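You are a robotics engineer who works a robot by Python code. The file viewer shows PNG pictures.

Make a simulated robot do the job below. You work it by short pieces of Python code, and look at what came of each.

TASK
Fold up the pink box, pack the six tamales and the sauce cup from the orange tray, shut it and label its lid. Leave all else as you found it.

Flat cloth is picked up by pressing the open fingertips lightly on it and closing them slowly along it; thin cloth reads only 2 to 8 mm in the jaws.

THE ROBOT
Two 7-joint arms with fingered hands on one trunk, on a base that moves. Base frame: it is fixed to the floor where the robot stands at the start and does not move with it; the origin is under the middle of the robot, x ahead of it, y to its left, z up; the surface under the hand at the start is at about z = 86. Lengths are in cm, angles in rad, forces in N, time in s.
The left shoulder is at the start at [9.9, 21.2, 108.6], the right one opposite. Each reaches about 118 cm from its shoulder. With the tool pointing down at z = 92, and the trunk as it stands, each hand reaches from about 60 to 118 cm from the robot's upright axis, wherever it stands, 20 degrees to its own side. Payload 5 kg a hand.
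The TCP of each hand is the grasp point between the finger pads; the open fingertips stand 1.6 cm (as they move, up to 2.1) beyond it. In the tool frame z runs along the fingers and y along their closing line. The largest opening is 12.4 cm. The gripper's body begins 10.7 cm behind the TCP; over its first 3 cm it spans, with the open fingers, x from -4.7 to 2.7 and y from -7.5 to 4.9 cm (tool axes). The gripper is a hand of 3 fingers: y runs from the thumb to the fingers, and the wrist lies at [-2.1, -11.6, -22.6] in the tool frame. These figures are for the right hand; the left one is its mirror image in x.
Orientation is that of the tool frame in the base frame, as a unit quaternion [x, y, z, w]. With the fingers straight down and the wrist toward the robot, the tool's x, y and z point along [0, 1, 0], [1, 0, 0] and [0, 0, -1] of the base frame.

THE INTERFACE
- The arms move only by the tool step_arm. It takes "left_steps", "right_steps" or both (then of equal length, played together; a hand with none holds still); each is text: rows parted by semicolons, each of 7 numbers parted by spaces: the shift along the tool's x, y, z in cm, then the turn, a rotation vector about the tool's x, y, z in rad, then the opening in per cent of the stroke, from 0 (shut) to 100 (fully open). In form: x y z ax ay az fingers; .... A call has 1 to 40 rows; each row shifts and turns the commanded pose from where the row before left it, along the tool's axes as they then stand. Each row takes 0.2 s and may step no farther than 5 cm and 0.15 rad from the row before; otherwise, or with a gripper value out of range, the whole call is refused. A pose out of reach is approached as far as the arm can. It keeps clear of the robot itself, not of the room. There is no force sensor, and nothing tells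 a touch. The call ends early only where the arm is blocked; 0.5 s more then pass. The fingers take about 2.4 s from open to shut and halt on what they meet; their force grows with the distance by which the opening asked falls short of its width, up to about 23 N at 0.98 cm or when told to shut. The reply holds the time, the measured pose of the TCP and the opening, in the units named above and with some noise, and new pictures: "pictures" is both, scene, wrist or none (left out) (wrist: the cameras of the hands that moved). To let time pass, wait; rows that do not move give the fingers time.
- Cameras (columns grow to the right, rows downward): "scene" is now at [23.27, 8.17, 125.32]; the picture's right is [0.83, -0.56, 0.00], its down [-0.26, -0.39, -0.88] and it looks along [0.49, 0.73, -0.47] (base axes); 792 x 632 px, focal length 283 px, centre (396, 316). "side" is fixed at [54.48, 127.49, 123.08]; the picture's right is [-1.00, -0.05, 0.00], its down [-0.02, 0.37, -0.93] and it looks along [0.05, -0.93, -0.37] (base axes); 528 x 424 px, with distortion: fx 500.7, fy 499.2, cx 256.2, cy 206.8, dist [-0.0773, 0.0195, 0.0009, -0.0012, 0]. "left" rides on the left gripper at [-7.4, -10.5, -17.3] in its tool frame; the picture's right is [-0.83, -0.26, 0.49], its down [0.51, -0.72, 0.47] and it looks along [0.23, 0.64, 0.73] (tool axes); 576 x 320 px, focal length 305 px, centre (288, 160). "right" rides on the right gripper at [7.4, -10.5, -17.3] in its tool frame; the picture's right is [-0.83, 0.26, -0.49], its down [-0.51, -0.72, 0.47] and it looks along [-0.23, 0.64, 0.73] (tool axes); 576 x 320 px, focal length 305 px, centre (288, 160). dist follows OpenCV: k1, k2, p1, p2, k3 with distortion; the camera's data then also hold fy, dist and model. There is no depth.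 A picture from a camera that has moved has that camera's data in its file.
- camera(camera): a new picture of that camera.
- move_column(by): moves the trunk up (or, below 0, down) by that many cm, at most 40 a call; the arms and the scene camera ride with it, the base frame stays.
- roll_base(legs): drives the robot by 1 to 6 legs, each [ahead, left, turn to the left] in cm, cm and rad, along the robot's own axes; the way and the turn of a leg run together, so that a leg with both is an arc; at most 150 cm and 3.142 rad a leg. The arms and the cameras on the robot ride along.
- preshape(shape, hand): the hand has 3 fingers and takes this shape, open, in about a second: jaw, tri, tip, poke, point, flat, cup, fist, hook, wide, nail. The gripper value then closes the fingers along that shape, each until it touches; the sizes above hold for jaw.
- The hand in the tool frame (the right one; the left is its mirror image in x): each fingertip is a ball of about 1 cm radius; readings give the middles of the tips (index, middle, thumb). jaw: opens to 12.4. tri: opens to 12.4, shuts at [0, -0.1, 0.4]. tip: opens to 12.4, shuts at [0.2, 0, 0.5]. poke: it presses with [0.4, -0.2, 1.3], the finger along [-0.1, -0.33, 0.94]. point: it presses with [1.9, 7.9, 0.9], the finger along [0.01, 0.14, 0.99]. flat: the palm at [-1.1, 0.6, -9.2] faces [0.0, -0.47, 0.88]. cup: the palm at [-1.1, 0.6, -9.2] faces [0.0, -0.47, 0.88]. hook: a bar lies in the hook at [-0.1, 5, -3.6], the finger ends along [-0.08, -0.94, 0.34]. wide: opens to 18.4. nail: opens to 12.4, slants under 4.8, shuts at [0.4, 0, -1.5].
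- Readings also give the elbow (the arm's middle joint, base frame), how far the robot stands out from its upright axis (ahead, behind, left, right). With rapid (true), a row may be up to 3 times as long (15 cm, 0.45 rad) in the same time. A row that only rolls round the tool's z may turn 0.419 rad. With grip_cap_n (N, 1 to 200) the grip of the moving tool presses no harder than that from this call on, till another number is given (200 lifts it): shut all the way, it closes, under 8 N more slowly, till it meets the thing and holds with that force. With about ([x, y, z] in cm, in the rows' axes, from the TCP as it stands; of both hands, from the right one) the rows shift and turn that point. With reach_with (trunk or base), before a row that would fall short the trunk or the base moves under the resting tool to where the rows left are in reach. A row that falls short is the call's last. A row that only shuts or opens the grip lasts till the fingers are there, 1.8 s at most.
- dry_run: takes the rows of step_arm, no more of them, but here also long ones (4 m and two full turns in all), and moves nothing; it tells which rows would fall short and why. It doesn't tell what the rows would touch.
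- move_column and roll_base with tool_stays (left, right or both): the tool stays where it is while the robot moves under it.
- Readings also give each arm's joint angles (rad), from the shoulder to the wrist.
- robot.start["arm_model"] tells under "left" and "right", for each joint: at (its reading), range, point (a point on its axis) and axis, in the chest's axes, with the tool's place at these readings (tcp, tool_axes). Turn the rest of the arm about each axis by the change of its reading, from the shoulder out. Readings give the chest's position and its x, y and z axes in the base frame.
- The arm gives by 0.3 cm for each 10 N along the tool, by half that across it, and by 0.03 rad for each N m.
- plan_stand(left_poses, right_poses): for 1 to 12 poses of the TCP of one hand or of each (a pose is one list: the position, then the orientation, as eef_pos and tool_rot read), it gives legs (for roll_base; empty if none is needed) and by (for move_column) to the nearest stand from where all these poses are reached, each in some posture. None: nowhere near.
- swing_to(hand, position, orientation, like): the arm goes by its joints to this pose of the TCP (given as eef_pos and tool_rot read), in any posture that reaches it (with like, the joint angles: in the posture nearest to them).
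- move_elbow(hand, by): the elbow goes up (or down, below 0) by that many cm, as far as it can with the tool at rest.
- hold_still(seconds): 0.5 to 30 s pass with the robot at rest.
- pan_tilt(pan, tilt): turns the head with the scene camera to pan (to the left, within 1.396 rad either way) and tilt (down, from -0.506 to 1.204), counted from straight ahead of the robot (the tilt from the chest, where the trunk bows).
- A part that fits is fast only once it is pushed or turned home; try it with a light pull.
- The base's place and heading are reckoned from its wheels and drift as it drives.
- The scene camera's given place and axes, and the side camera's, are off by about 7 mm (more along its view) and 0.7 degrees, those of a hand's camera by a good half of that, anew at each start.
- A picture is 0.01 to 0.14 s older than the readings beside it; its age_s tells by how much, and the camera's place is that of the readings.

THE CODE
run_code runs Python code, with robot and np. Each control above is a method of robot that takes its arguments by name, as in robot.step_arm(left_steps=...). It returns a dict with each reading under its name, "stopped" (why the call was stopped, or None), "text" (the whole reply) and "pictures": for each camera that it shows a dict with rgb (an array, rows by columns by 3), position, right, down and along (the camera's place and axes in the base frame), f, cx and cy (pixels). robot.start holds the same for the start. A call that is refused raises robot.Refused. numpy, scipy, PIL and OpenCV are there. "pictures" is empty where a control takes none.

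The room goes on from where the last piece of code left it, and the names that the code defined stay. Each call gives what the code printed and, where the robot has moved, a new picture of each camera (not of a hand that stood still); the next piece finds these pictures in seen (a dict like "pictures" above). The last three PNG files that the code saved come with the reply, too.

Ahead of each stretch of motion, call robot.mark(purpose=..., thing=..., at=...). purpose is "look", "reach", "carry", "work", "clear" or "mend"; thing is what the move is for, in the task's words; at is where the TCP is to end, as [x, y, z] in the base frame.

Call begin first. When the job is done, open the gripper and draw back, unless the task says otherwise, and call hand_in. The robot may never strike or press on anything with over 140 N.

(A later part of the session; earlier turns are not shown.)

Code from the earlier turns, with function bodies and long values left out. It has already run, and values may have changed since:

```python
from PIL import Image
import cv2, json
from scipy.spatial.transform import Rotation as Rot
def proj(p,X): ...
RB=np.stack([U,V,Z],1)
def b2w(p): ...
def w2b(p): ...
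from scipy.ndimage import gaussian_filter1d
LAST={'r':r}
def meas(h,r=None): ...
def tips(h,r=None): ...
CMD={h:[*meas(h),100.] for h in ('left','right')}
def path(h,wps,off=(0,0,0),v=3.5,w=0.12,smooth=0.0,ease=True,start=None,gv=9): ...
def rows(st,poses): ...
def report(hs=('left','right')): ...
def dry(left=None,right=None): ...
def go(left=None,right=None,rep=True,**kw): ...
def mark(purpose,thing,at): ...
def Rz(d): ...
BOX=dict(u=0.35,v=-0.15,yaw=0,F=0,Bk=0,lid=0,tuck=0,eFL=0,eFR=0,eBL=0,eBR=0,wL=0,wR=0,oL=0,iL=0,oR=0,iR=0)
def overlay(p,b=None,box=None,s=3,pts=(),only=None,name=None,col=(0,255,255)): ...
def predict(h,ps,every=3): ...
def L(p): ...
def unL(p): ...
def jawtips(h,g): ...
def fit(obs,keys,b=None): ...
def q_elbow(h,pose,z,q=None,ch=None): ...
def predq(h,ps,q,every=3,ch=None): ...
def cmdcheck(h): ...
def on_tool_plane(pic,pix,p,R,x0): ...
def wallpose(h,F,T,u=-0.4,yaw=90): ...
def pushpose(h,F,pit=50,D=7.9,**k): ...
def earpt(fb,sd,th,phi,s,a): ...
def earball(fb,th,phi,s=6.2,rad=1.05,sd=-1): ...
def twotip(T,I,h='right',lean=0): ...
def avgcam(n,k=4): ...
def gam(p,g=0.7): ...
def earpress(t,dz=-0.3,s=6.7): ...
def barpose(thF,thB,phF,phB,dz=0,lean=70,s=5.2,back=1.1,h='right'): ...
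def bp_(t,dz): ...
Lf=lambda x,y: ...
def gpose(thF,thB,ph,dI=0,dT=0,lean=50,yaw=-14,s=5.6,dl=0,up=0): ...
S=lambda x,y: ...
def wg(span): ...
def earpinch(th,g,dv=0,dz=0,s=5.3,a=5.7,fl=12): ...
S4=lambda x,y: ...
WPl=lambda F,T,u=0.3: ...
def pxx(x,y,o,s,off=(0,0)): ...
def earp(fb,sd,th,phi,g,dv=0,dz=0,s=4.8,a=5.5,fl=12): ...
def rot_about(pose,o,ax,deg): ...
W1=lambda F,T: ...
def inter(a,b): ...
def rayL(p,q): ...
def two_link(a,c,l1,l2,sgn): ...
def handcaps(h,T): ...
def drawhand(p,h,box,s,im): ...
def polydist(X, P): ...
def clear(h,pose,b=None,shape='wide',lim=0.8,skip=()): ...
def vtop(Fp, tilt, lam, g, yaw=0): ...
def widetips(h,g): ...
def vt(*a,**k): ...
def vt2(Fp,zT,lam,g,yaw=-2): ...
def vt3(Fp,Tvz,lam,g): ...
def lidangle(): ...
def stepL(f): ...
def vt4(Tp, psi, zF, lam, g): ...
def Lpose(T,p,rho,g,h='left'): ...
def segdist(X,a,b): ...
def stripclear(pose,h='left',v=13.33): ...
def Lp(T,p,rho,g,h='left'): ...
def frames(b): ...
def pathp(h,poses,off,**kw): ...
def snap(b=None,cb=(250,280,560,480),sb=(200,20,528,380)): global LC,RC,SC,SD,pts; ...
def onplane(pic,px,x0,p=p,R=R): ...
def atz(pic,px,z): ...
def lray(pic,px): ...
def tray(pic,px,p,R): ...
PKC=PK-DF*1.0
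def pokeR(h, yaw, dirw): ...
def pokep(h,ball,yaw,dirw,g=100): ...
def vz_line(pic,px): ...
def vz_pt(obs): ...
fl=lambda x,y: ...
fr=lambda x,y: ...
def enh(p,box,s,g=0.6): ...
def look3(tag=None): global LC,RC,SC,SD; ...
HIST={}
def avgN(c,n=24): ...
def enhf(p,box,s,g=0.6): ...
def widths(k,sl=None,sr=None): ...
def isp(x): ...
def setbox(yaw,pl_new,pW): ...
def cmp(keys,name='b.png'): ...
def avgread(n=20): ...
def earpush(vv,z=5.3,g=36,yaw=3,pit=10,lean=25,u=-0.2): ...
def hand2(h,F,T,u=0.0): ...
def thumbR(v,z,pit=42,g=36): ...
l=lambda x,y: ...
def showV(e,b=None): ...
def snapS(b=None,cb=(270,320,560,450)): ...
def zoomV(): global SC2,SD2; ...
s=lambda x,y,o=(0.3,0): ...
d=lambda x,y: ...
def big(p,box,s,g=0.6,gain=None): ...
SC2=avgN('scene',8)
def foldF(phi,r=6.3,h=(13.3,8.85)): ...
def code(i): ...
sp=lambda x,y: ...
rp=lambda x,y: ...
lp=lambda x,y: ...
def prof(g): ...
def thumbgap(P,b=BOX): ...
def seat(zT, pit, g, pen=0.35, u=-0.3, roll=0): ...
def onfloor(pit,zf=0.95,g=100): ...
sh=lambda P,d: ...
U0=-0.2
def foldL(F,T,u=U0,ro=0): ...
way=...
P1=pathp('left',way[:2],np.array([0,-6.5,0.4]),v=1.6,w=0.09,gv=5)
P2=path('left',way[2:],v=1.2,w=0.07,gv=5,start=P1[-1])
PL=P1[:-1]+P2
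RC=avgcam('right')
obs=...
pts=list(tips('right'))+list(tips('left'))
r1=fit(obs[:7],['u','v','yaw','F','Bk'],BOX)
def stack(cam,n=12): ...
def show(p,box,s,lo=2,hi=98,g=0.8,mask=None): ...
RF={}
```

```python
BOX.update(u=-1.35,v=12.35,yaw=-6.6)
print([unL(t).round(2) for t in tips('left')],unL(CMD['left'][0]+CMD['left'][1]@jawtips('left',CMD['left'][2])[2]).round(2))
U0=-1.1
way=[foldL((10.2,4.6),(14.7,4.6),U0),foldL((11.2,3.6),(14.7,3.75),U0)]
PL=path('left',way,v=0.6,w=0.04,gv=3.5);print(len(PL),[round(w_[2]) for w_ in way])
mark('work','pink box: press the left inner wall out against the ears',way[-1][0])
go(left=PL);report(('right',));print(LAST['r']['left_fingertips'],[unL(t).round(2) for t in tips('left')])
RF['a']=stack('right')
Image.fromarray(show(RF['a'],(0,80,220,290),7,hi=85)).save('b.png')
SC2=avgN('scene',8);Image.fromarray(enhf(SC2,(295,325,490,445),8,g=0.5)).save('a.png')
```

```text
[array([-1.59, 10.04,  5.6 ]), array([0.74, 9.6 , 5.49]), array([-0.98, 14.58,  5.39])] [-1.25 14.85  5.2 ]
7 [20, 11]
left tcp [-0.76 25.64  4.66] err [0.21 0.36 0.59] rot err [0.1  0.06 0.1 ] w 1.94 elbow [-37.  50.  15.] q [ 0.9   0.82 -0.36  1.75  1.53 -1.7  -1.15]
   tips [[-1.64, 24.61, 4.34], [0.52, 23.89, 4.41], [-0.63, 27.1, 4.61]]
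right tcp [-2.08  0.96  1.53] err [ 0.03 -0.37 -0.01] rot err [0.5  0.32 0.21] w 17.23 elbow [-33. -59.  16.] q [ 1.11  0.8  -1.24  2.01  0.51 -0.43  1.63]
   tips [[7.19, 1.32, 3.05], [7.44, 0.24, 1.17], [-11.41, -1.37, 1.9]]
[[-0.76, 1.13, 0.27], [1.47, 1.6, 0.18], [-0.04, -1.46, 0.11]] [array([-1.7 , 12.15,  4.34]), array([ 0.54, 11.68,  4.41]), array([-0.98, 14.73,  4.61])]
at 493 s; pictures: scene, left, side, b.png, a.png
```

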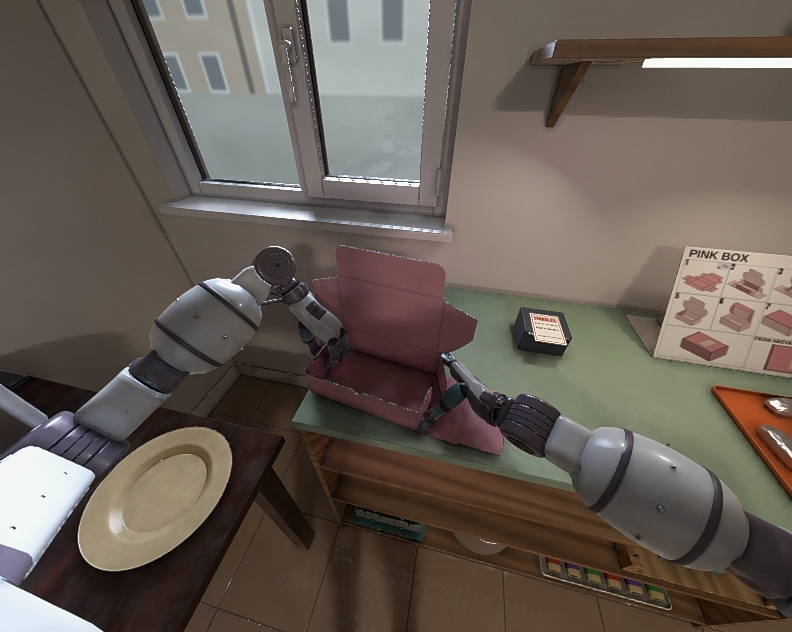

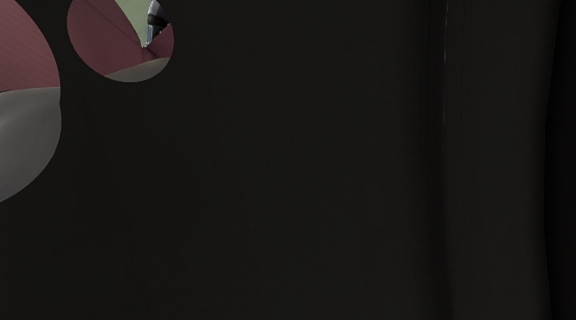

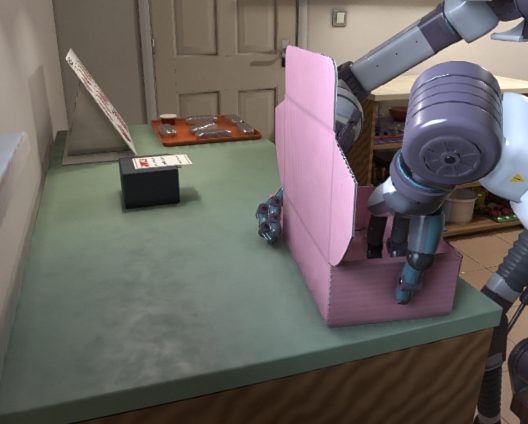

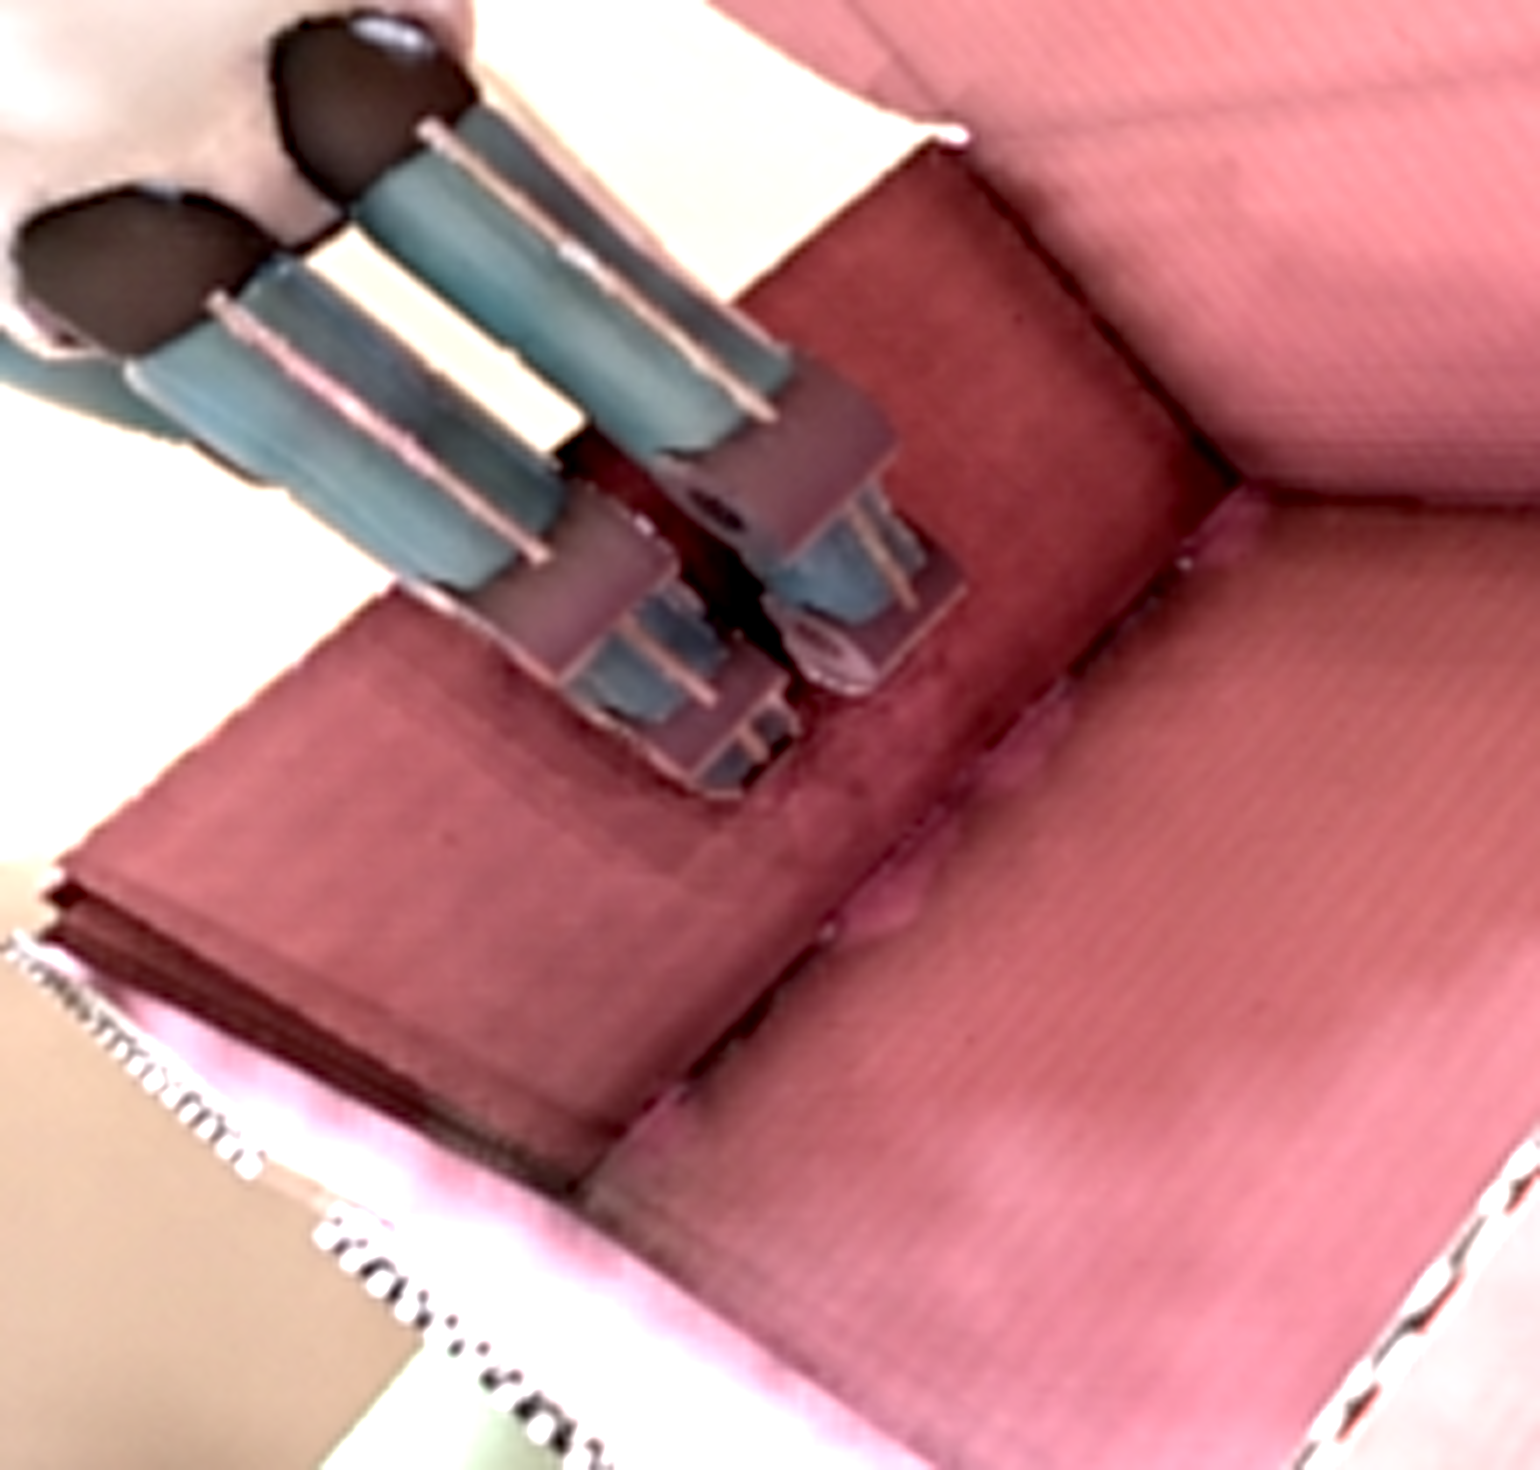

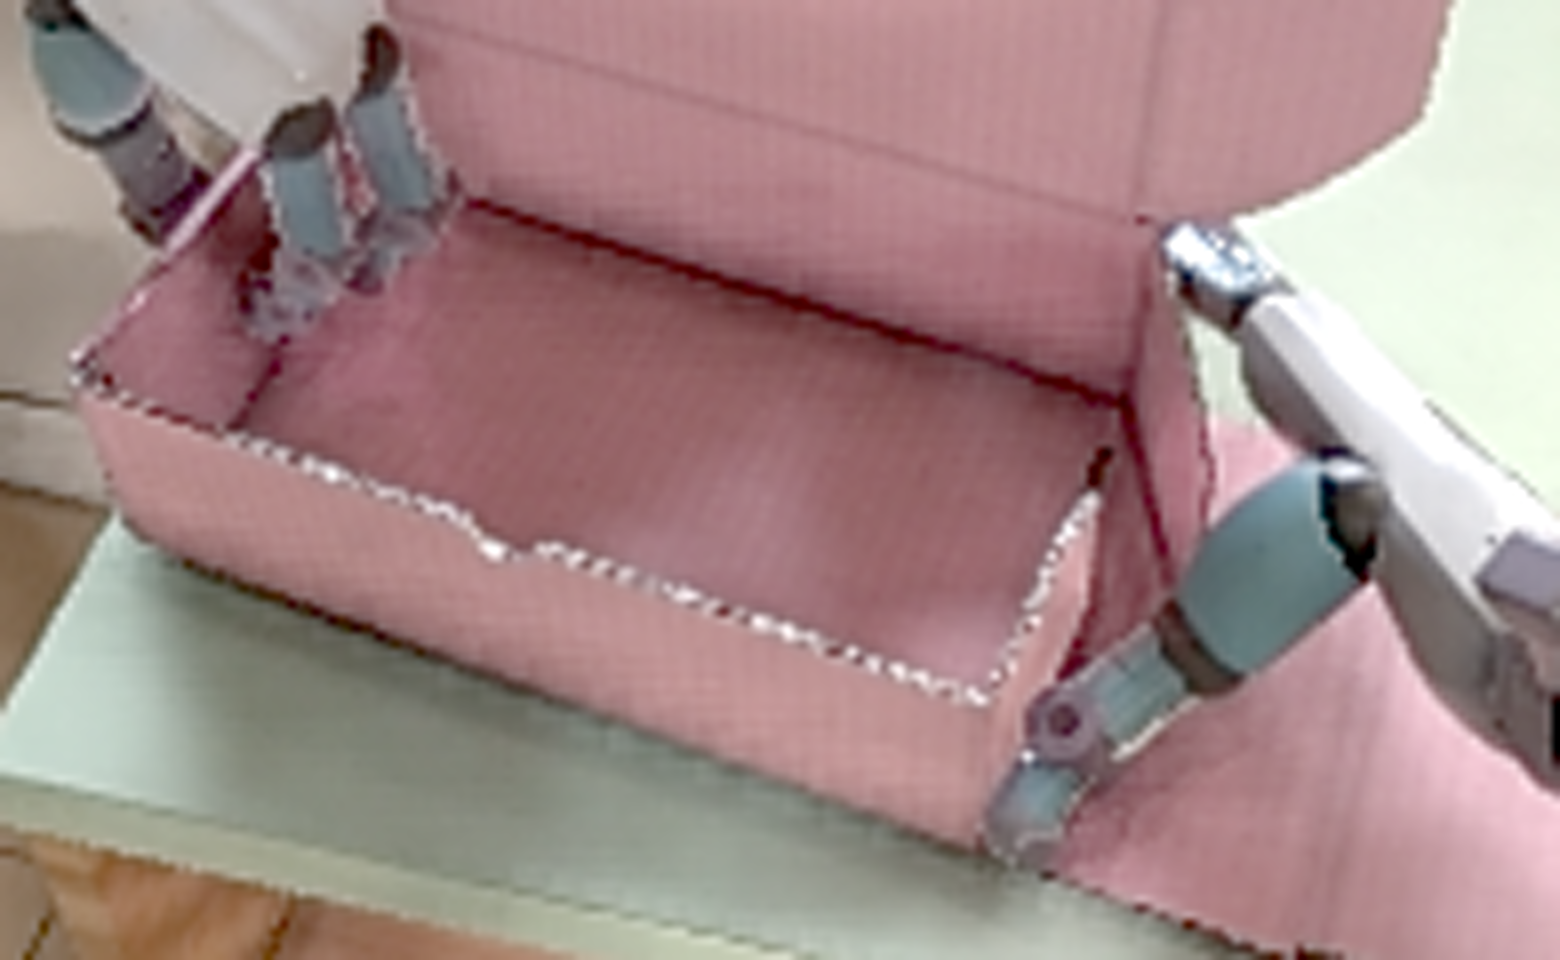

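```python
RF['a']=stack('right',24)
def rect(p,P0,P1,half=9,s=14):
    # rectified strip along the image segment P0->P1
    P0=np.array(P0,float);P1=np.array(P1,float);d=P1-P0;n=np.linalg.norm(d);d/=n;m=np.array([-d[1],d[0]])
    xs=np.arange(0,n,1/s);ys=np.arange(-half,half,1/s)
    X=(P0[0]+xs[None,:]*d[0]+ys[:,None]*m[0]).astype(np.float32);Y=(P0[1]+xs[None,:]*d[1]+ys[:,None]*m[1]).astype(np.float32)
    return cv2.remap(p['rgb'].astype(np.float32),X,Y,cv2.INTER_CUBIC)
def norm(im,lo=1,hi=99.5,g=1.0):
    a,b=np.percentile(im,lo),np.percentile(im,hi);return (np.clip((im-a*0.8)/(b-a*0.8),0,1)**g*255).astype(np.uint8)
S=rect(RF['a'],(82,250),(178,149),10,12)
gS=S.mean(2);gS=gS/gaussian_filter1d(gS.mean(0),60)[None,:]
Image.fromarray(np.vstack([norm(S),np.dstack([norm(gS)]*3)])).save('a.png')
for a,b,n in ((24,48,'front slot'),(56,76,'middle'),(90,108,'back slot'),(5,14,'front end')):
    print(n,S[::6,a*12:b*12].mean((1,2)).round(0).astype(int).tolist())
```

```text
front slot [26, 26, 26, 25, 25, 24, 23, 22, 21, 20, 19, 18, 17, 17, 17, 17, 18, 17, 15, 10, 7, 7, 9, 11, 13, 15, 17, 18, 18, 19, 20, 21, 22, 23, 24, 26, 26, 27, 28, 28]
middle [22, 23, 23, 23, 23, 22, 22, 21, 20, 19, 19, 18, 18, 17, 17, 17, 16, 15, 15, 18, 19, 19, 19, 20, 21, 22, 23, 24, 24, 24, 25, 25, 25, 25, 25, 25, 25, 26, 26, 27]
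back slot [19, 18, 18, 18, 17, 17, 16, 16, 15, 14, 14, 14, 14, 14, 14, 14, 13, 12, 13, 14, 14, 15, 15, 16, 17, 18, 18, 19, 19, 19, 19, 19, 20, 21, 22, 23, 23, 24, 25, 26]
front end [23, 23, 23, 23, 22, 21, 19, 18, 17, 16, 15, 14, 14, 14, 14, 13, 13, 13, 15, 19, 22, 23, 23, 23, 24, 25, 25, 26, 26, 26, 27, 27, 27, 27, 26, 27, 27, 28, 28, 28]
at 493 s; pictures: a.png
```

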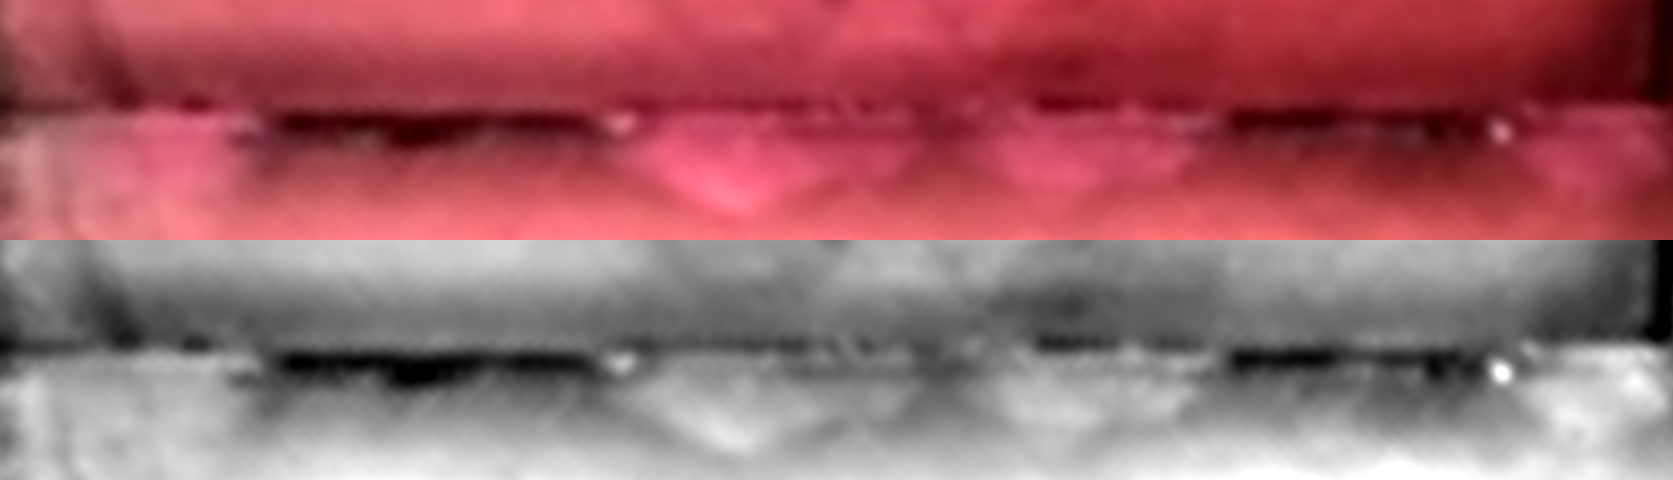

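```python
print(HIST['p8'][4]['right_fingertips'])
PT=np.array(HIST['p6'][4]['right_fingertips'])
def pokecaps(h='right'):
    s=1 if h=='right' else -1;m=lambda *a:np.array([s*a[0],a[1],a[2]],float)
    c=[(m(*PT[0]),m(0.85,1.6,-3.6),1.0,'f0'),(m(0.85,1.6,-3.6),m(0.9,4.2,-8.8),1.15,'f0'),
       (m(-1.6,4.4,-8.8),m(-1.6,3.5,-3.4),1.15,'f1'),(m(-1.6,3.5,-3.4),m(*PT[1]),1.1,'f1'),
       (m(0,-3.8,-10),m(0.3,-5.0,-5.3),1.7,'th0'),(m(0.3,-5.0,-5.3),m(*PT[2]),1.2,'th1')]
    for x in (1.0,-1.9): c.append((m(x,2.8,-10.2),m(x-0.8,-5,-16),1.9,'palm'))
    c.append((m(-1.3,-5,-16),m(-2.1,-11.6,-22.6),4.2,'wrist'));c.append((m(7.4,-10.5,-17.3),m(7.4,-11.3,-18.3),1.8,'cam'))
    return c
def handgap(c1,P1,c2,P2):
    best=(99,'')
    for a,b,r,n in c1:
        X=P1[0]+np.linspace(a,b,10)@P1[1].T
        for a2,b2,r2,n2 in c2:
            Y=P2[0]+np.linspace(a2,b2,10)@P2[1].T;d=np.linalg.norm(X[:,None]-Y[None],axis=2).min()-r-r2
            if d<best[0]: best=(round(float(d),2),n+'/'+n2)
    return best
def camof(h,P):
    s=1 if h=='right' else -1;R=RB@P[1];p=b2w(P[0])
    return dict(position=p+R@np.array([s*7.4,-10.5,-17.3]),right=R@np.array([-0.83,s*0.26,-s*0.49]),down=R@np.array([-s*0.51,-0.72,0.47]),along=R@np.array([-s*0.23,0.64,0.73]),f=305,cx=288,cy=160)
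Lc_=handcaps('left',np.array(LAST['r']['left_fingertips']));PLm=meas('left')
print('old',handgap(pokecaps(),meas('right',HIST['p8'][4]),handcaps('left',np.array(HIST['p8'][4]['left_fingertips'])),meas('left',HIST['p8'][4])))
for yaw in (80,95,110,125):
  for dirw in ((0.15,0,-1),(0.25,0,-1),(0.15,0.25,-1),(0.25,0.25,-1)):
    P=pokep('right',(-6.2,12.8,9.5),yaw,dirw);c=camof('right',P)
    print(yaw,dirw,handgap(pokecaps(),P,Lc_,PLm),'cam',unL(w2b(c['position'])).round(1),[proj(c,b2w(L(np.array([u,13,0.3])))).round(0).tolist() for u in (-7.5,-4.2,-2)])
```

```text
[[0.32, 0.21, 0.36], [-1.32, -0.41, -5.65], [0.88, -0.41, -5.0]]
old (0.33, 'f1/palm')
80 (0.15, 0, -1) (-0.33, 'f1/palm') cam [-16.4  -1.9  21.9] [[207.0, 278.0], [242.0, 289.0], [263.0, 296.0]]
80 (0.25, 0, -1) (0.32, 'f1/palm') cam [-17.5  -1.9  20.9] [[198.0, 273.0], [232.0, 287.0], [252.0, 295.0]]
80 (0.15, 0.25, -1) (-0.59, 'f1/palm') cam [-15.9  -4.7  18. ] [[204.0, 302.0], [242.0, 314.0], [265.0, 321.0]]
80 (0.25, 0.25, -1) (-0.01, 'f1/palm') cam [-16.8  -4.6  17.1] [[195.0, 297.0], [231.0, 311.0], [253.0, 320.0]]
95 (0.15, 0, -1) (-0.45, 'f1/palm') cam [-12.4  -3.5  22.5] [[210.0, 271.0], [242.0, 291.0], [263.0, 303.0]]
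95 (0.25, 0, -1) (0.11, 'f1/palm') cam [-13.6  -3.5  21.8] [[202.0, 264.0], [233.0, 286.0], [252.0, 300.0]]
95 (0.15, 0.25, -1) (-0.49, 'f1/palm') cam [-11.8  -6.3  18.2] [[200.0, 291.0], [235.0, 314.0], [257.0, 328.0]]
95 (0.25, 0.25, -1) (-0.0, 'f1/palm') cam [-12.8  -6.2  17.7] [[192.0, 284.0], [225.0, 309.0], [246.0, 324.0]]
110 (0.15, 0, -1) (-0.86, 'f1/palm') cam [-8.1 -4.  23.1] [[214.0, 265.0], [242.0, 292.0], [260.0, 311.0]]
110 (0.25, 0, -1) (-0.32, 'f1/palm') cam [-9.4 -4.  22.9] [[208.0, 257.0], [233.0, 286.0], [251.0, 305.0]]
110 (0.15, 0.25, -1) (-0.95, 'f1/palm') cam [-7.5 -6.8 18.7] [[199.0, 281.0], [229.0, 312.0], [248.0, 332.0]]
110 (0.25, 0.25, -1) (-0.43, 'f1/palm') cam [-8.6 -6.8 18.6] [[193.0, 272.0], [220.0, 304.0], [238.0, 326.0]]
125 (0.15, 0, -1) (-1.7, 'th0/f0') cam [-3.8 -3.4 23.8] [[220.0, 261.0], [241.0, 294.0], [256.0, 317.0]]
125 (0.25, 0, -1) (-1.22, 'th0/f0') cam [-5.2 -3.4 23.9] [[215.0, 252.0], [234.0, 286.0], [248.0, 309.0]]
125 (0.15, 0.25, -1) (-1.29, 'f1/palm') cam [-3.3 -6.3 19.5] [[201.0, 272.0], [222.0, 308.0], [238.0, 334.0]]
125 (0.25, 0.25, -1) (-1.07, 'th0/f0') cam [-4.5 -6.3 19.8] [[197.0, 262.0], [216.0, 299.0], [229.0, 325.0]]
at 493 s; pictures: none, as the robot has not moved
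```

```python
for yaw in (90,105,120):
  for dirw in ((0.35,0,-1),(0.5,0,-1),(0.35,-0.15,-1),(0.5,-0.15,-1),(0.5,0.15,-1)):
    P=pokep('right',(-6.3,12.8,9.5),yaw,dirw);c=camof('right',P)
    print(yaw,dirw,handgap(pokecaps(),P,Lc_,PLm),'cam',unL(w2b(c['position'])).round(1),[proj(c,b2w(L(np.array([u,13,0.3])))).round(0).tolist() for u in (-7.5,-4.2,-2)])
c=CMD['right'];dret=Rz(BOX['yaw'])@np.array([-0.12,-0.90,0.42])
st=[c[0],c[1],100];r1=[c[0]+dret*11,c[1],100]
pret=[st]+path('right',[[c[0]+dret*2.0,c[1],100],r1],v=2.6,start=st,smooth=0.3)
for yaw in (105,118):
    hov=pokep('right',(-6.5,12.6,11.0),yaw,(0.45,0.0,-1));mid=[L((-9,-5,17)),Rot.from_matrix([r1[1],hov[1]]).mean().as_matrix(),100]
    pp=path('right',[mid,hov],start=r1,v=4,w=0.13,smooth=2)
    print(yaw,len(pp));predict('right',pret+pp,5);dry(right=pret+pp)
```

```text
90 (0.35, 0, -1) (0.87, 'f1/palm') cam [-16.1  -3.1  20.7] [[194.0, 262.0], [224.0, 283.0], [243.0, 296.0]]
90 (0.5, 0, -1) (1.57, 'f1/palm') cam [-17.4  -3.1  19.3] [[184.0, 253.0], [212.0, 276.0], [229.0, 291.0]]
90 (0.35, -0.15, -1) (0.97, 'f1/palm') cam [-16.5  -1.1  22.7] [[200.0, 249.0], [229.0, 269.0], [247.0, 281.0]]
90 (0.5, -0.15, -1) (1.68, 'f1/palm') cam [-18.   -1.2  21.3] [[190.0, 241.0], [217.0, 263.0], [234.0, 277.0]]
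90 (0.5, 0.15, -1) (1.41, 'f1/palm') cam [-16.8  -4.6  17.2] [[179.0, 264.0], [208.0, 290.0], [226.0, 305.0]]
105 (0.35, 0, -1) (0.46, 'f1/palm') cam [-12.1  -4.   22.1] [[200.0, 252.0], [226.0, 281.0], [243.0, 299.0]]
105 (0.5, 0, -1) (1.22, 'f1/palm') cam [-13.7  -4.   21.2] [[193.0, 241.0], [216.0, 271.0], [230.0, 290.0]]
105 (0.35, -0.15, -1) (0.52, 'f1/palm') cam [-12.6  -1.9  24.2] [[209.0, 243.0], [234.0, 269.0], [250.0, 286.0]]
105 (0.5, -0.15, -1) (1.29, 'f1/palm') cam [-14.2  -2.   23.3] [[201.0, 233.0], [224.0, 261.0], [238.0, 279.0]]
105 (0.5, 0.15, -1) (1.09, 'f1/palm') cam [-13.   -5.6  18.9] [[185.0, 250.0], [208.0, 282.0], [223.0, 303.0]]
120 (0.35, 0, -1) (-0.23, 'th0/f0') cam [-8.  -3.8 23.5] [[209.0, 246.0], [228.0, 279.0], [241.0, 301.0]]
120 (0.5, 0, -1) (0.41, 'th0/f0') cam [-9.8 -3.8 23.1] [[203.0, 234.0], [220.0, 268.0], [231.0, 290.0]]
120 (0.35, -0.15, -1) (-0.11, 'th0/palm') cam [-8.5 -1.6 25.6] [[219.0, 239.0], [239.0, 270.0], [252.0, 291.0]]
120 (0.5, -0.15, -1) (0.35, 'th0/palm') cam [-10.4  -1.7  25.2] [[213.0, 227.0], [230.0, 260.0], [242.0, 281.0]]
120 (0.5, 0.15, -1) (0.24, 'th0/f0') cam [-9.2 -5.5 20.9] [[193.0, 239.0], [210.0, 276.0], [221.0, 300.0]]
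105 17
0 [-2.1  1.3  1.5] [ 1.1   0.79 -1.23  2.02  0.49 -0.45  1.63] e 0.00 m 0.49 bulb,elb,wr [-18. -32.  13.] [-33. -58.  16.] [-12. -20.  12.]
5 [-4.1 -6.4  5.2] [ 1.15  0.99 -1.26  2.13  0.61 -0.38  1.61] e 0.00 m 0.39 bulb,elb,wr [-20. -40.  17.] [-36. -65.  22.] [-14. -27.  16.]
10 [-6.3 -3.8  9.1] [ 1.32  0.99 -1.37  2.19  0.67 -0.38  1.42] e 0.00 m 0.32 bulb,elb,wr [-19. -38.  21.] [-33. -65.  25.] [-14. -25.  20.]
15 [-9.6  7.3 15. ] [ 1.69  0.76 -1.61  2.21  0.77 -0.44  1.01] e 0.00 m 0.30 bulb,elb,wr [-15. -28.  29.] [-22. -57.  32.] [-13. -14.  28.]
20 [-7.9 18.6 13.7] [ 2.03  0.4  -1.91  2.    0.91 -0.3   0.59] e 0.00 m 0.52 bulb,elb,wr [ -9. -14.  35.] [-12. -42.  44.] [-9. -0. 31.]
24 [-6.  25.5 11.5] [ 2.25  0.1  -2.14  1.82  0.98 -0.12  0.43] e 0.00 m 0.43 bulb,elb,wr [-7. -3. 38.] [-11. -29.  54.] [-7.  9. 31.]
right 25 right hand would fall short: row 25 (row 25: the arm would meet the other arm; short by 0.5 cm and 0.035 rad; the last pose is in reach with the trunk moved by 5.0 cm; with reach_with the robot looks for a place from which the rows are in reach)
right fingertips at the last pose, as now bent (base frame): [[29.8, 77.0, 100.4], [31.7, 78.1, 101.0], [40.3, 61.7, 96.7]]
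118 18
0 [-2.1  1.3  1.5] [ 1.1   0.79 -1.23  2.02  0.49 -0.45  1.63] e 0.00 m 0.49 bulb,elb,wr [-18. -32.  13.] [-33. -58.  16.] [-12. -20.  12.]
5 [-4.1 -6.4  5.2] [ 1.15  0.99 -1.26  2.13  0.61 -0.38  1.61] e 0.00 m 0.39 bulb,elb,wr [-20. -40.  17.] [-36. -65.  22.] [-14. -27.  16.]
10 [-6.2 -4.1  8.9] [ 1.36  1.   -1.42  2.17  0.72 -0.33  1.38] e 0.00 m 0.34 bulb,elb,wr [-19. -39.  21.] [-33. -65.  26.] [-13. -26.  20.]
15 [-9.5  6.4 14.8] [ 1.84  0.77 -1.78  2.17  0.94 -0.28  0.92] e 0.00 m 0.35 bulb,elb,wr [-13. -29.  31.] [-21. -58.  37.] [-11. -15.  28.]
20 [-8.4 17.  14.2] [ 2.33  0.28 -2.23  1.95  1.02  0.06  0.7 ] e 0.00 m 0.33 bulb,elb,wr [ -7. -13.  40.] [-13. -37.  57.] [-7. -2. 31.]
25 [-5.9 25.6 11.5] [ 2.49 -0.13 -2.41  1.71  0.84  0.29  0.71] e 0.00 m 0.16 bulb,elb,wr [-6.  2. 42.] [-15. -18.  64.] [-4. 11. 32.]
right 26 right hand would fall short: row 26 (row 26: the arm would meet the other arm; short by 0.7 cm and 0.035 rad; the last pose is in reach with the trunk moved by 5.0 cm; with reach_with the robot looks for a place from which the rows are in reach)
right fingertips at the last pose, as now bent (base frame): [[28.4, 76.1, 99.7], [30.0, 77.6, 100.3], [41.8, 63.0, 97.6]]
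at 493 s; pictures: scene, side
```

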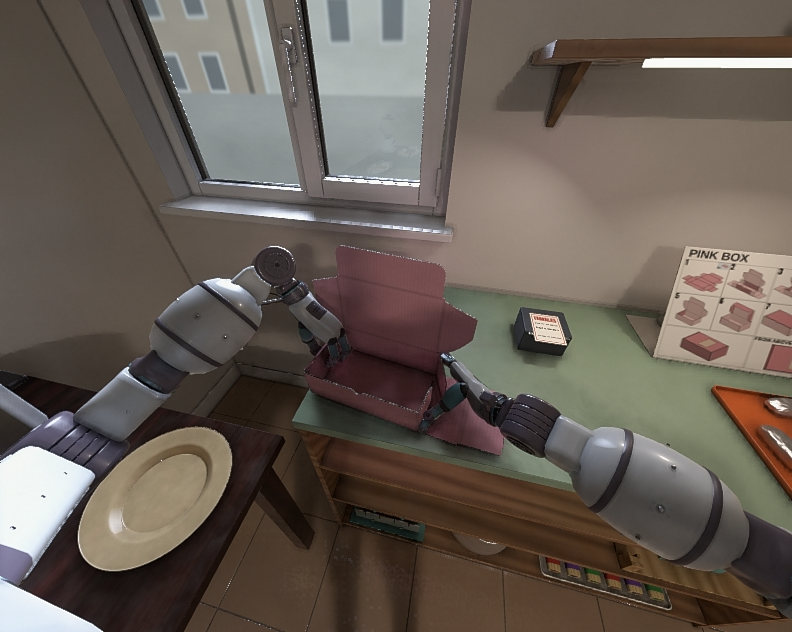

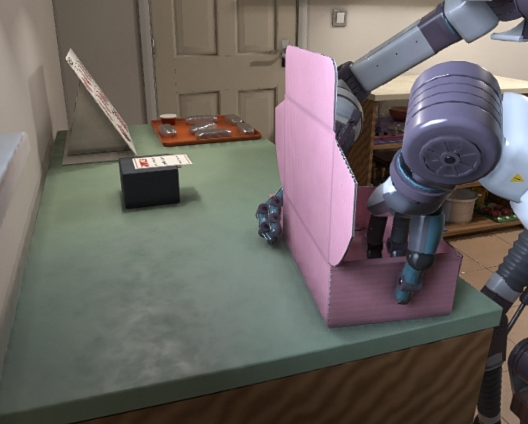

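```python
BOX.update(iL=180,F=87.5,Bk=90,oR=8)
mark('clear','pink box',r1[0])
go(right=pret,rep=False)
hov=pokep('right',(-6.4,12.6,11.0),105,(0.45,0.0,-1))
mark('reach','top of the left inner wall of the pink box',hov[0])
LAST['r']=robot.preshape(shape='poke',hand='right');CMD['right'][2]=100
c=CMD['right']
mid=[L((-8.5,-5,16.5)),Rot.from_matrix([c[1],hov[1]]).mean().as_matrix(),100]
pre=pokep('right',(-7.2,9.5,13.3),103,(0.45,0.0,-1))
pp=path('right',[mid,pre,hov],v=3.6,w=0.12,smooth=1.5)
t=robot.dry_run(right_steps=rows(CMD['right'],pp))['text'];print(t)
if 'every row is in reach' in t:
    go(right=pp);report(('left',))
    RF['h']=stack('right',16);Image.fromarray(show(RF['h'],(130,150,330,320),8,hi=97)).save('a.png')
    SC2=avgN('scene',8);Image.fromarray(enhf(SC2,(295,325,490,445),8,g=0.5)).save('b.png')
```

```text
every row is in reach
right fingertips at the last pose, as now bent (base frame): [[35.0, 70.5, 97.0], [36.1, 68.6, 102.5], [33.4, 67.7, 100.8]]
right tcp [-5.72 25.29 11.63] err [ 0.14 -0.17  0.17] rot err [-0.19 -0.15 -0.12] w 0.02 elbow [-10. -30.  54.] q [ 2.24  0.12 -2.12  1.82  1.06 -0.14  0.34]
   tips [[-6.09, 25.52, 11.12], [-5.87, 23.55, 17.18], [-7.69, 23.44, 15.91]]
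left tcp [-0.84 25.24  4.18] err [ 0.12 -0.03  0.11] rot err [-0.26  0.03 -0.13] w 1.27 elbow [-38.  50.  15.] q [ 0.9   0.81 -0.36  1.75  1.53 -1.69 -1.15]
   tips [[-1.94, 23.77, 3.56], [0.48, 23.45, 3.61], [-0.62, 26.9, 3.88]]
at 501 s; pictures: scene, right, left, side, a.png, b.png
```

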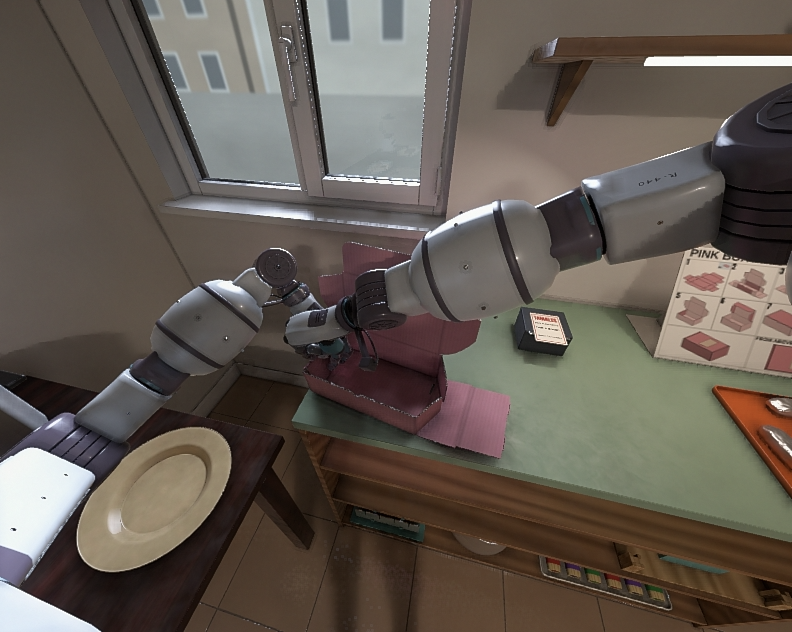

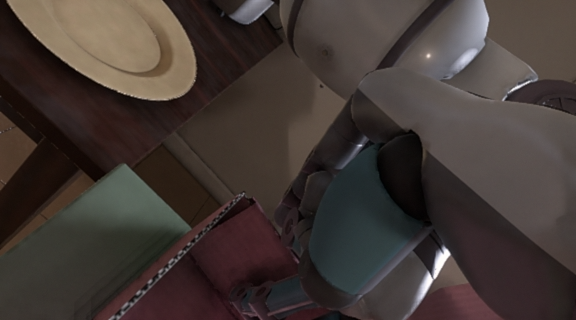

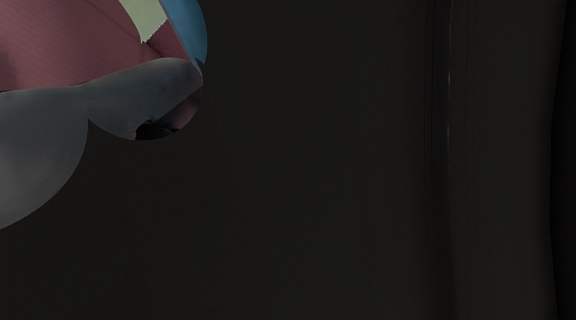

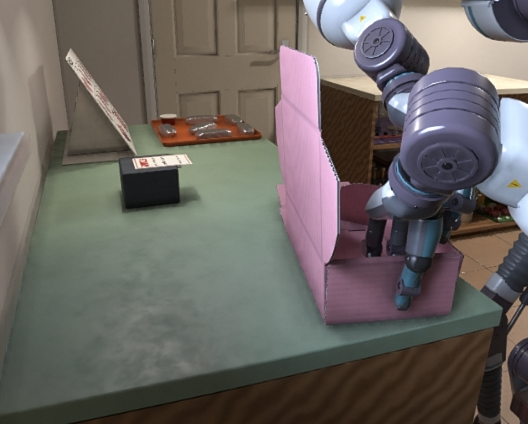

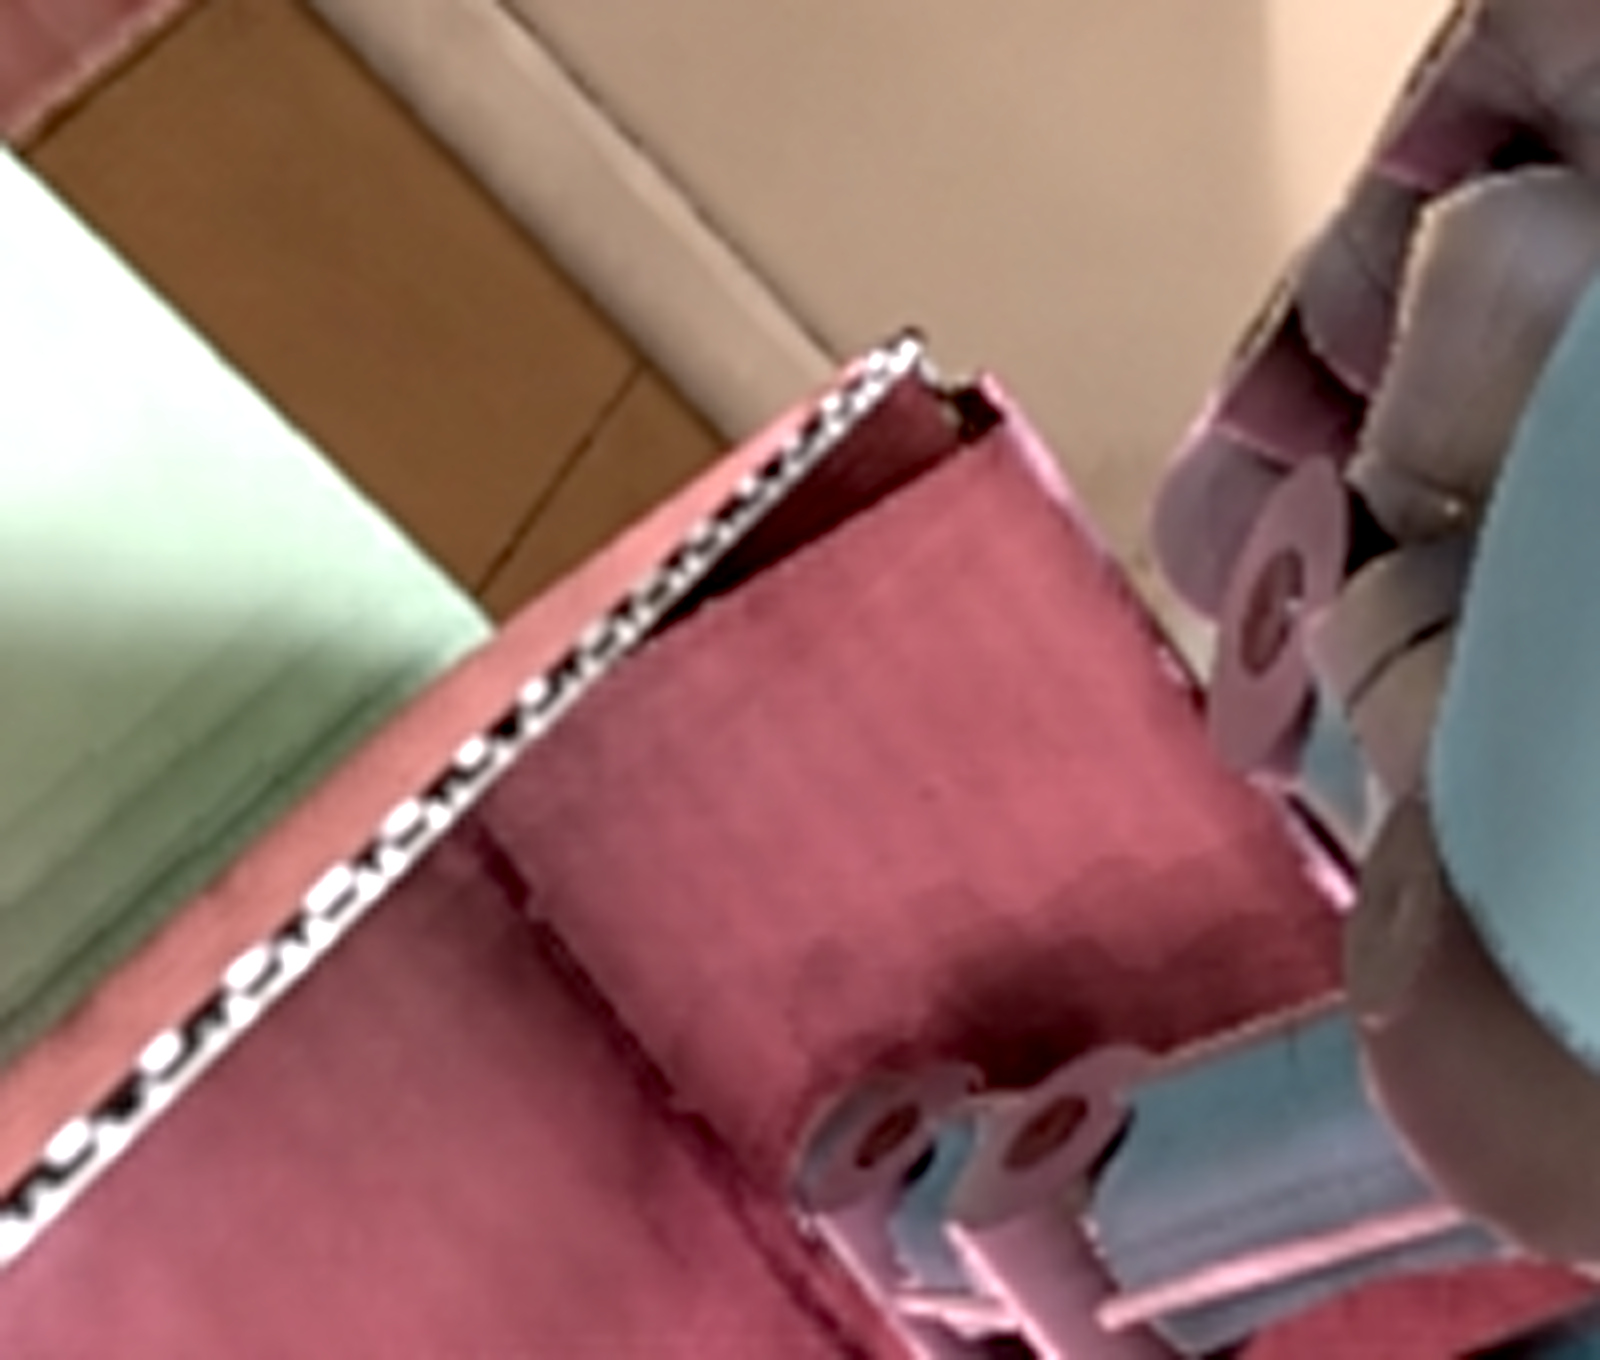

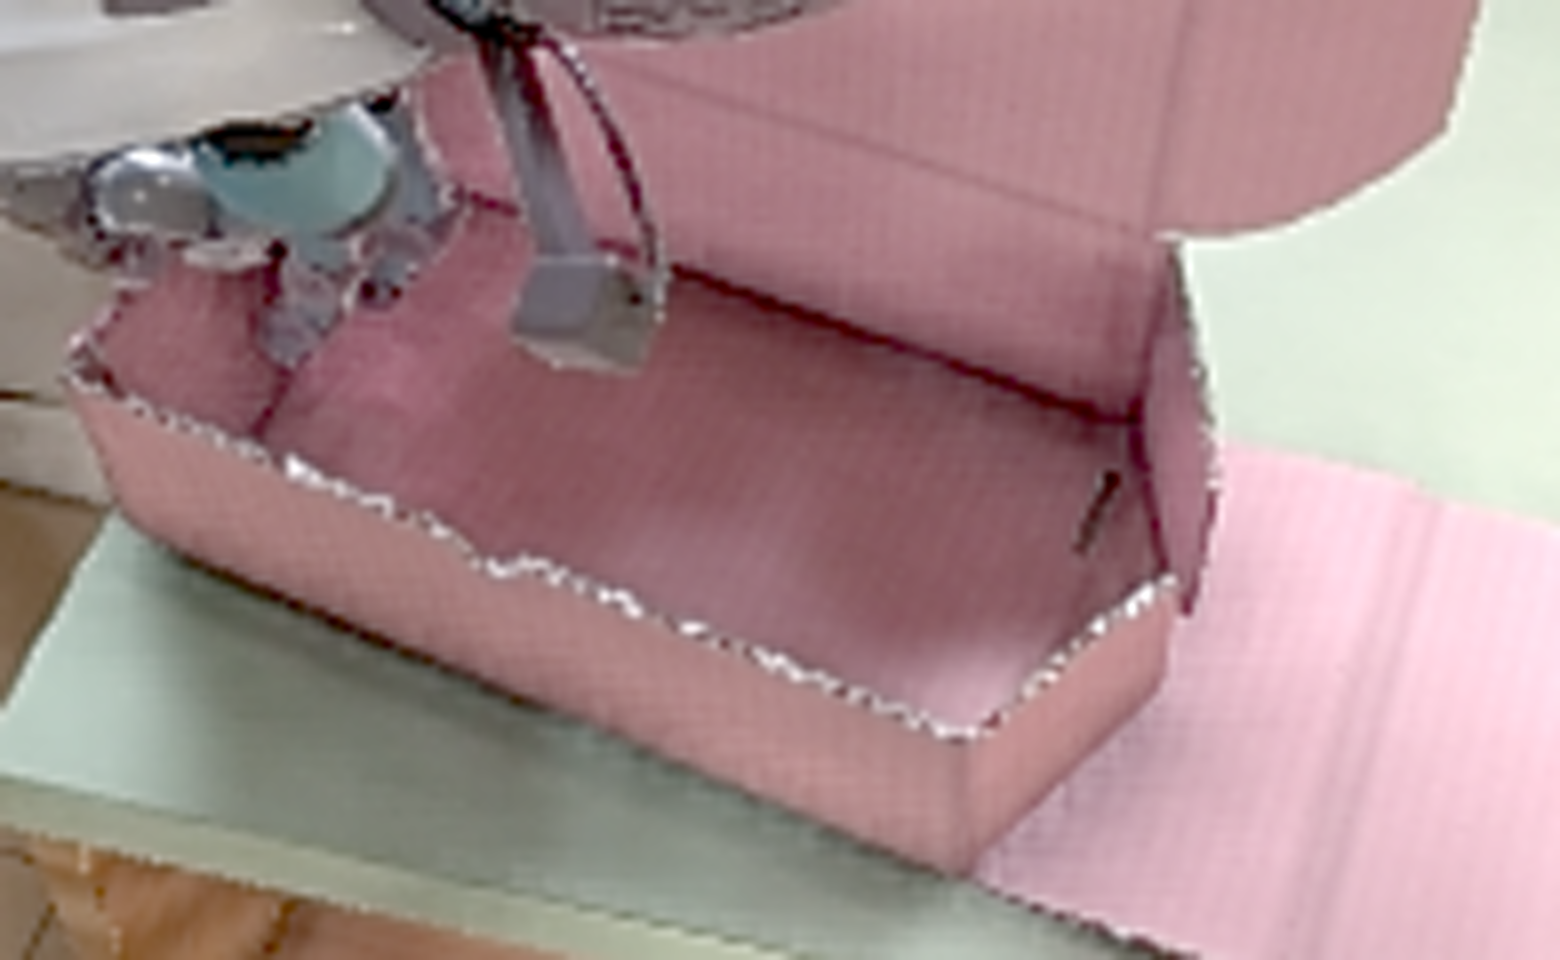

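```python
s8=lambda x,y,o=(0.3,0):pxx(x,y,(295,325),8,o)
obs=[(SC2,('floor',(-8.35,-13.6,-0.15)),s8(965,875)),(SC2,('floor',(8.05,-13.45,0.15)),s8(1135,425)),(SC2,('floor',(4.2,-13.15,0.15)),s8(1097,513)),(SC2,('F',(-8.3,-13.45)),s8(968,738)),
 (SC2,('F',(-8.3,13.45)),s8(70,378,(1.2,0.3))),(SC2,('F',(-7.3,0)),s8(497,570,(0.7,0.1))),(SC2,('Bk',(8.3,-13.45)),s8(1178,245)),(SC2,('floor',(-8.35,13.6,-0.15)),s8(125,530,(1.2,0.3)))]
r1=fit(obs,['u','v','yaw','F','Bk'],BOX);BOX.update(r1);print(r1)
print('L',[unL(t).round(2) for t in tips('left')],'R',unL(tips('right')[0]).round(2),'Rcmd',unL(CMD['right'][0]+CMD['right'][1]@PKC).round(2))
P=RF['h']
def ov(P,box,s,lines,name=None,pts=(),off=(0,0)):
    im=show(P,box,s,hi=97).copy()
    f=lambda X:(proj(P,b2w(L(np.array(X,float))))+np.array(off)-np.array(box[:2])+0.5)*s-0.5
    for ln in lines:
        q=np.array([f(X) for X in ln]);cv2.polylines(im,[(q*8).astype(np.int32)],False,(0,255,255),1,cv2.LINE_AA,3)
    for X in pts:
        q=f(X);cv2.drawMarker(im,(int(q[0]),int(q[1])),(255,255,0),cv2.MARKER_CROSS,11,1)
    if name: Image.fromarray(im).save(name)
    return im
LN=[[(-7.9,13.0,8.6),(0,13.0,8.6)],[(-7.9,13.0,8.6),(-7.6,13.0,0.3),(0,13.0,0.3)],[(-8.2-8.3/np.tan(np.radians(BOX['F'])),13.6,8.45),(-8.2-8.3/np.tan(np.radians(BOX['F'])),0,8.45)],[(-8.05,13.3,0.3),(-8.05,0,0.3)],[(-5.8,12.97,0.3),(-5.8,13.33,0.3),(-2.6,13.33,0.3),(-2.6,12.97,0.3)]]
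ov(P,(130,150,330,320),8,LN,'a.png',pts=[unL(tips('right')[0])]+[unL(t) for t in tips('left')],off=(-1.5,-4));
```

```text
{'u': -1.8, 'v': 12.1, 'yaw': -9.7, 'F': 84.1, 'Bk': 89.0} res 1.8
{'u': np.float64(-1.780122999115798), 'v': np.float64(12.108080126952427), 'yaw': np.float64(-9.69865889677022), 'F': np.float64(84.12548946427304), 'Bk': np.float64(88.97503171233302)}
L [array([-2.12, 11.47,  3.56]), array([ 0.32, 11.56,  3.61]), array([-1.35, 14.78,  3.88])] R [-6.5  12.49 11.12] Rcmd [-6.69 12.55 11.  ]
at 501 s; pictures: a.png
```

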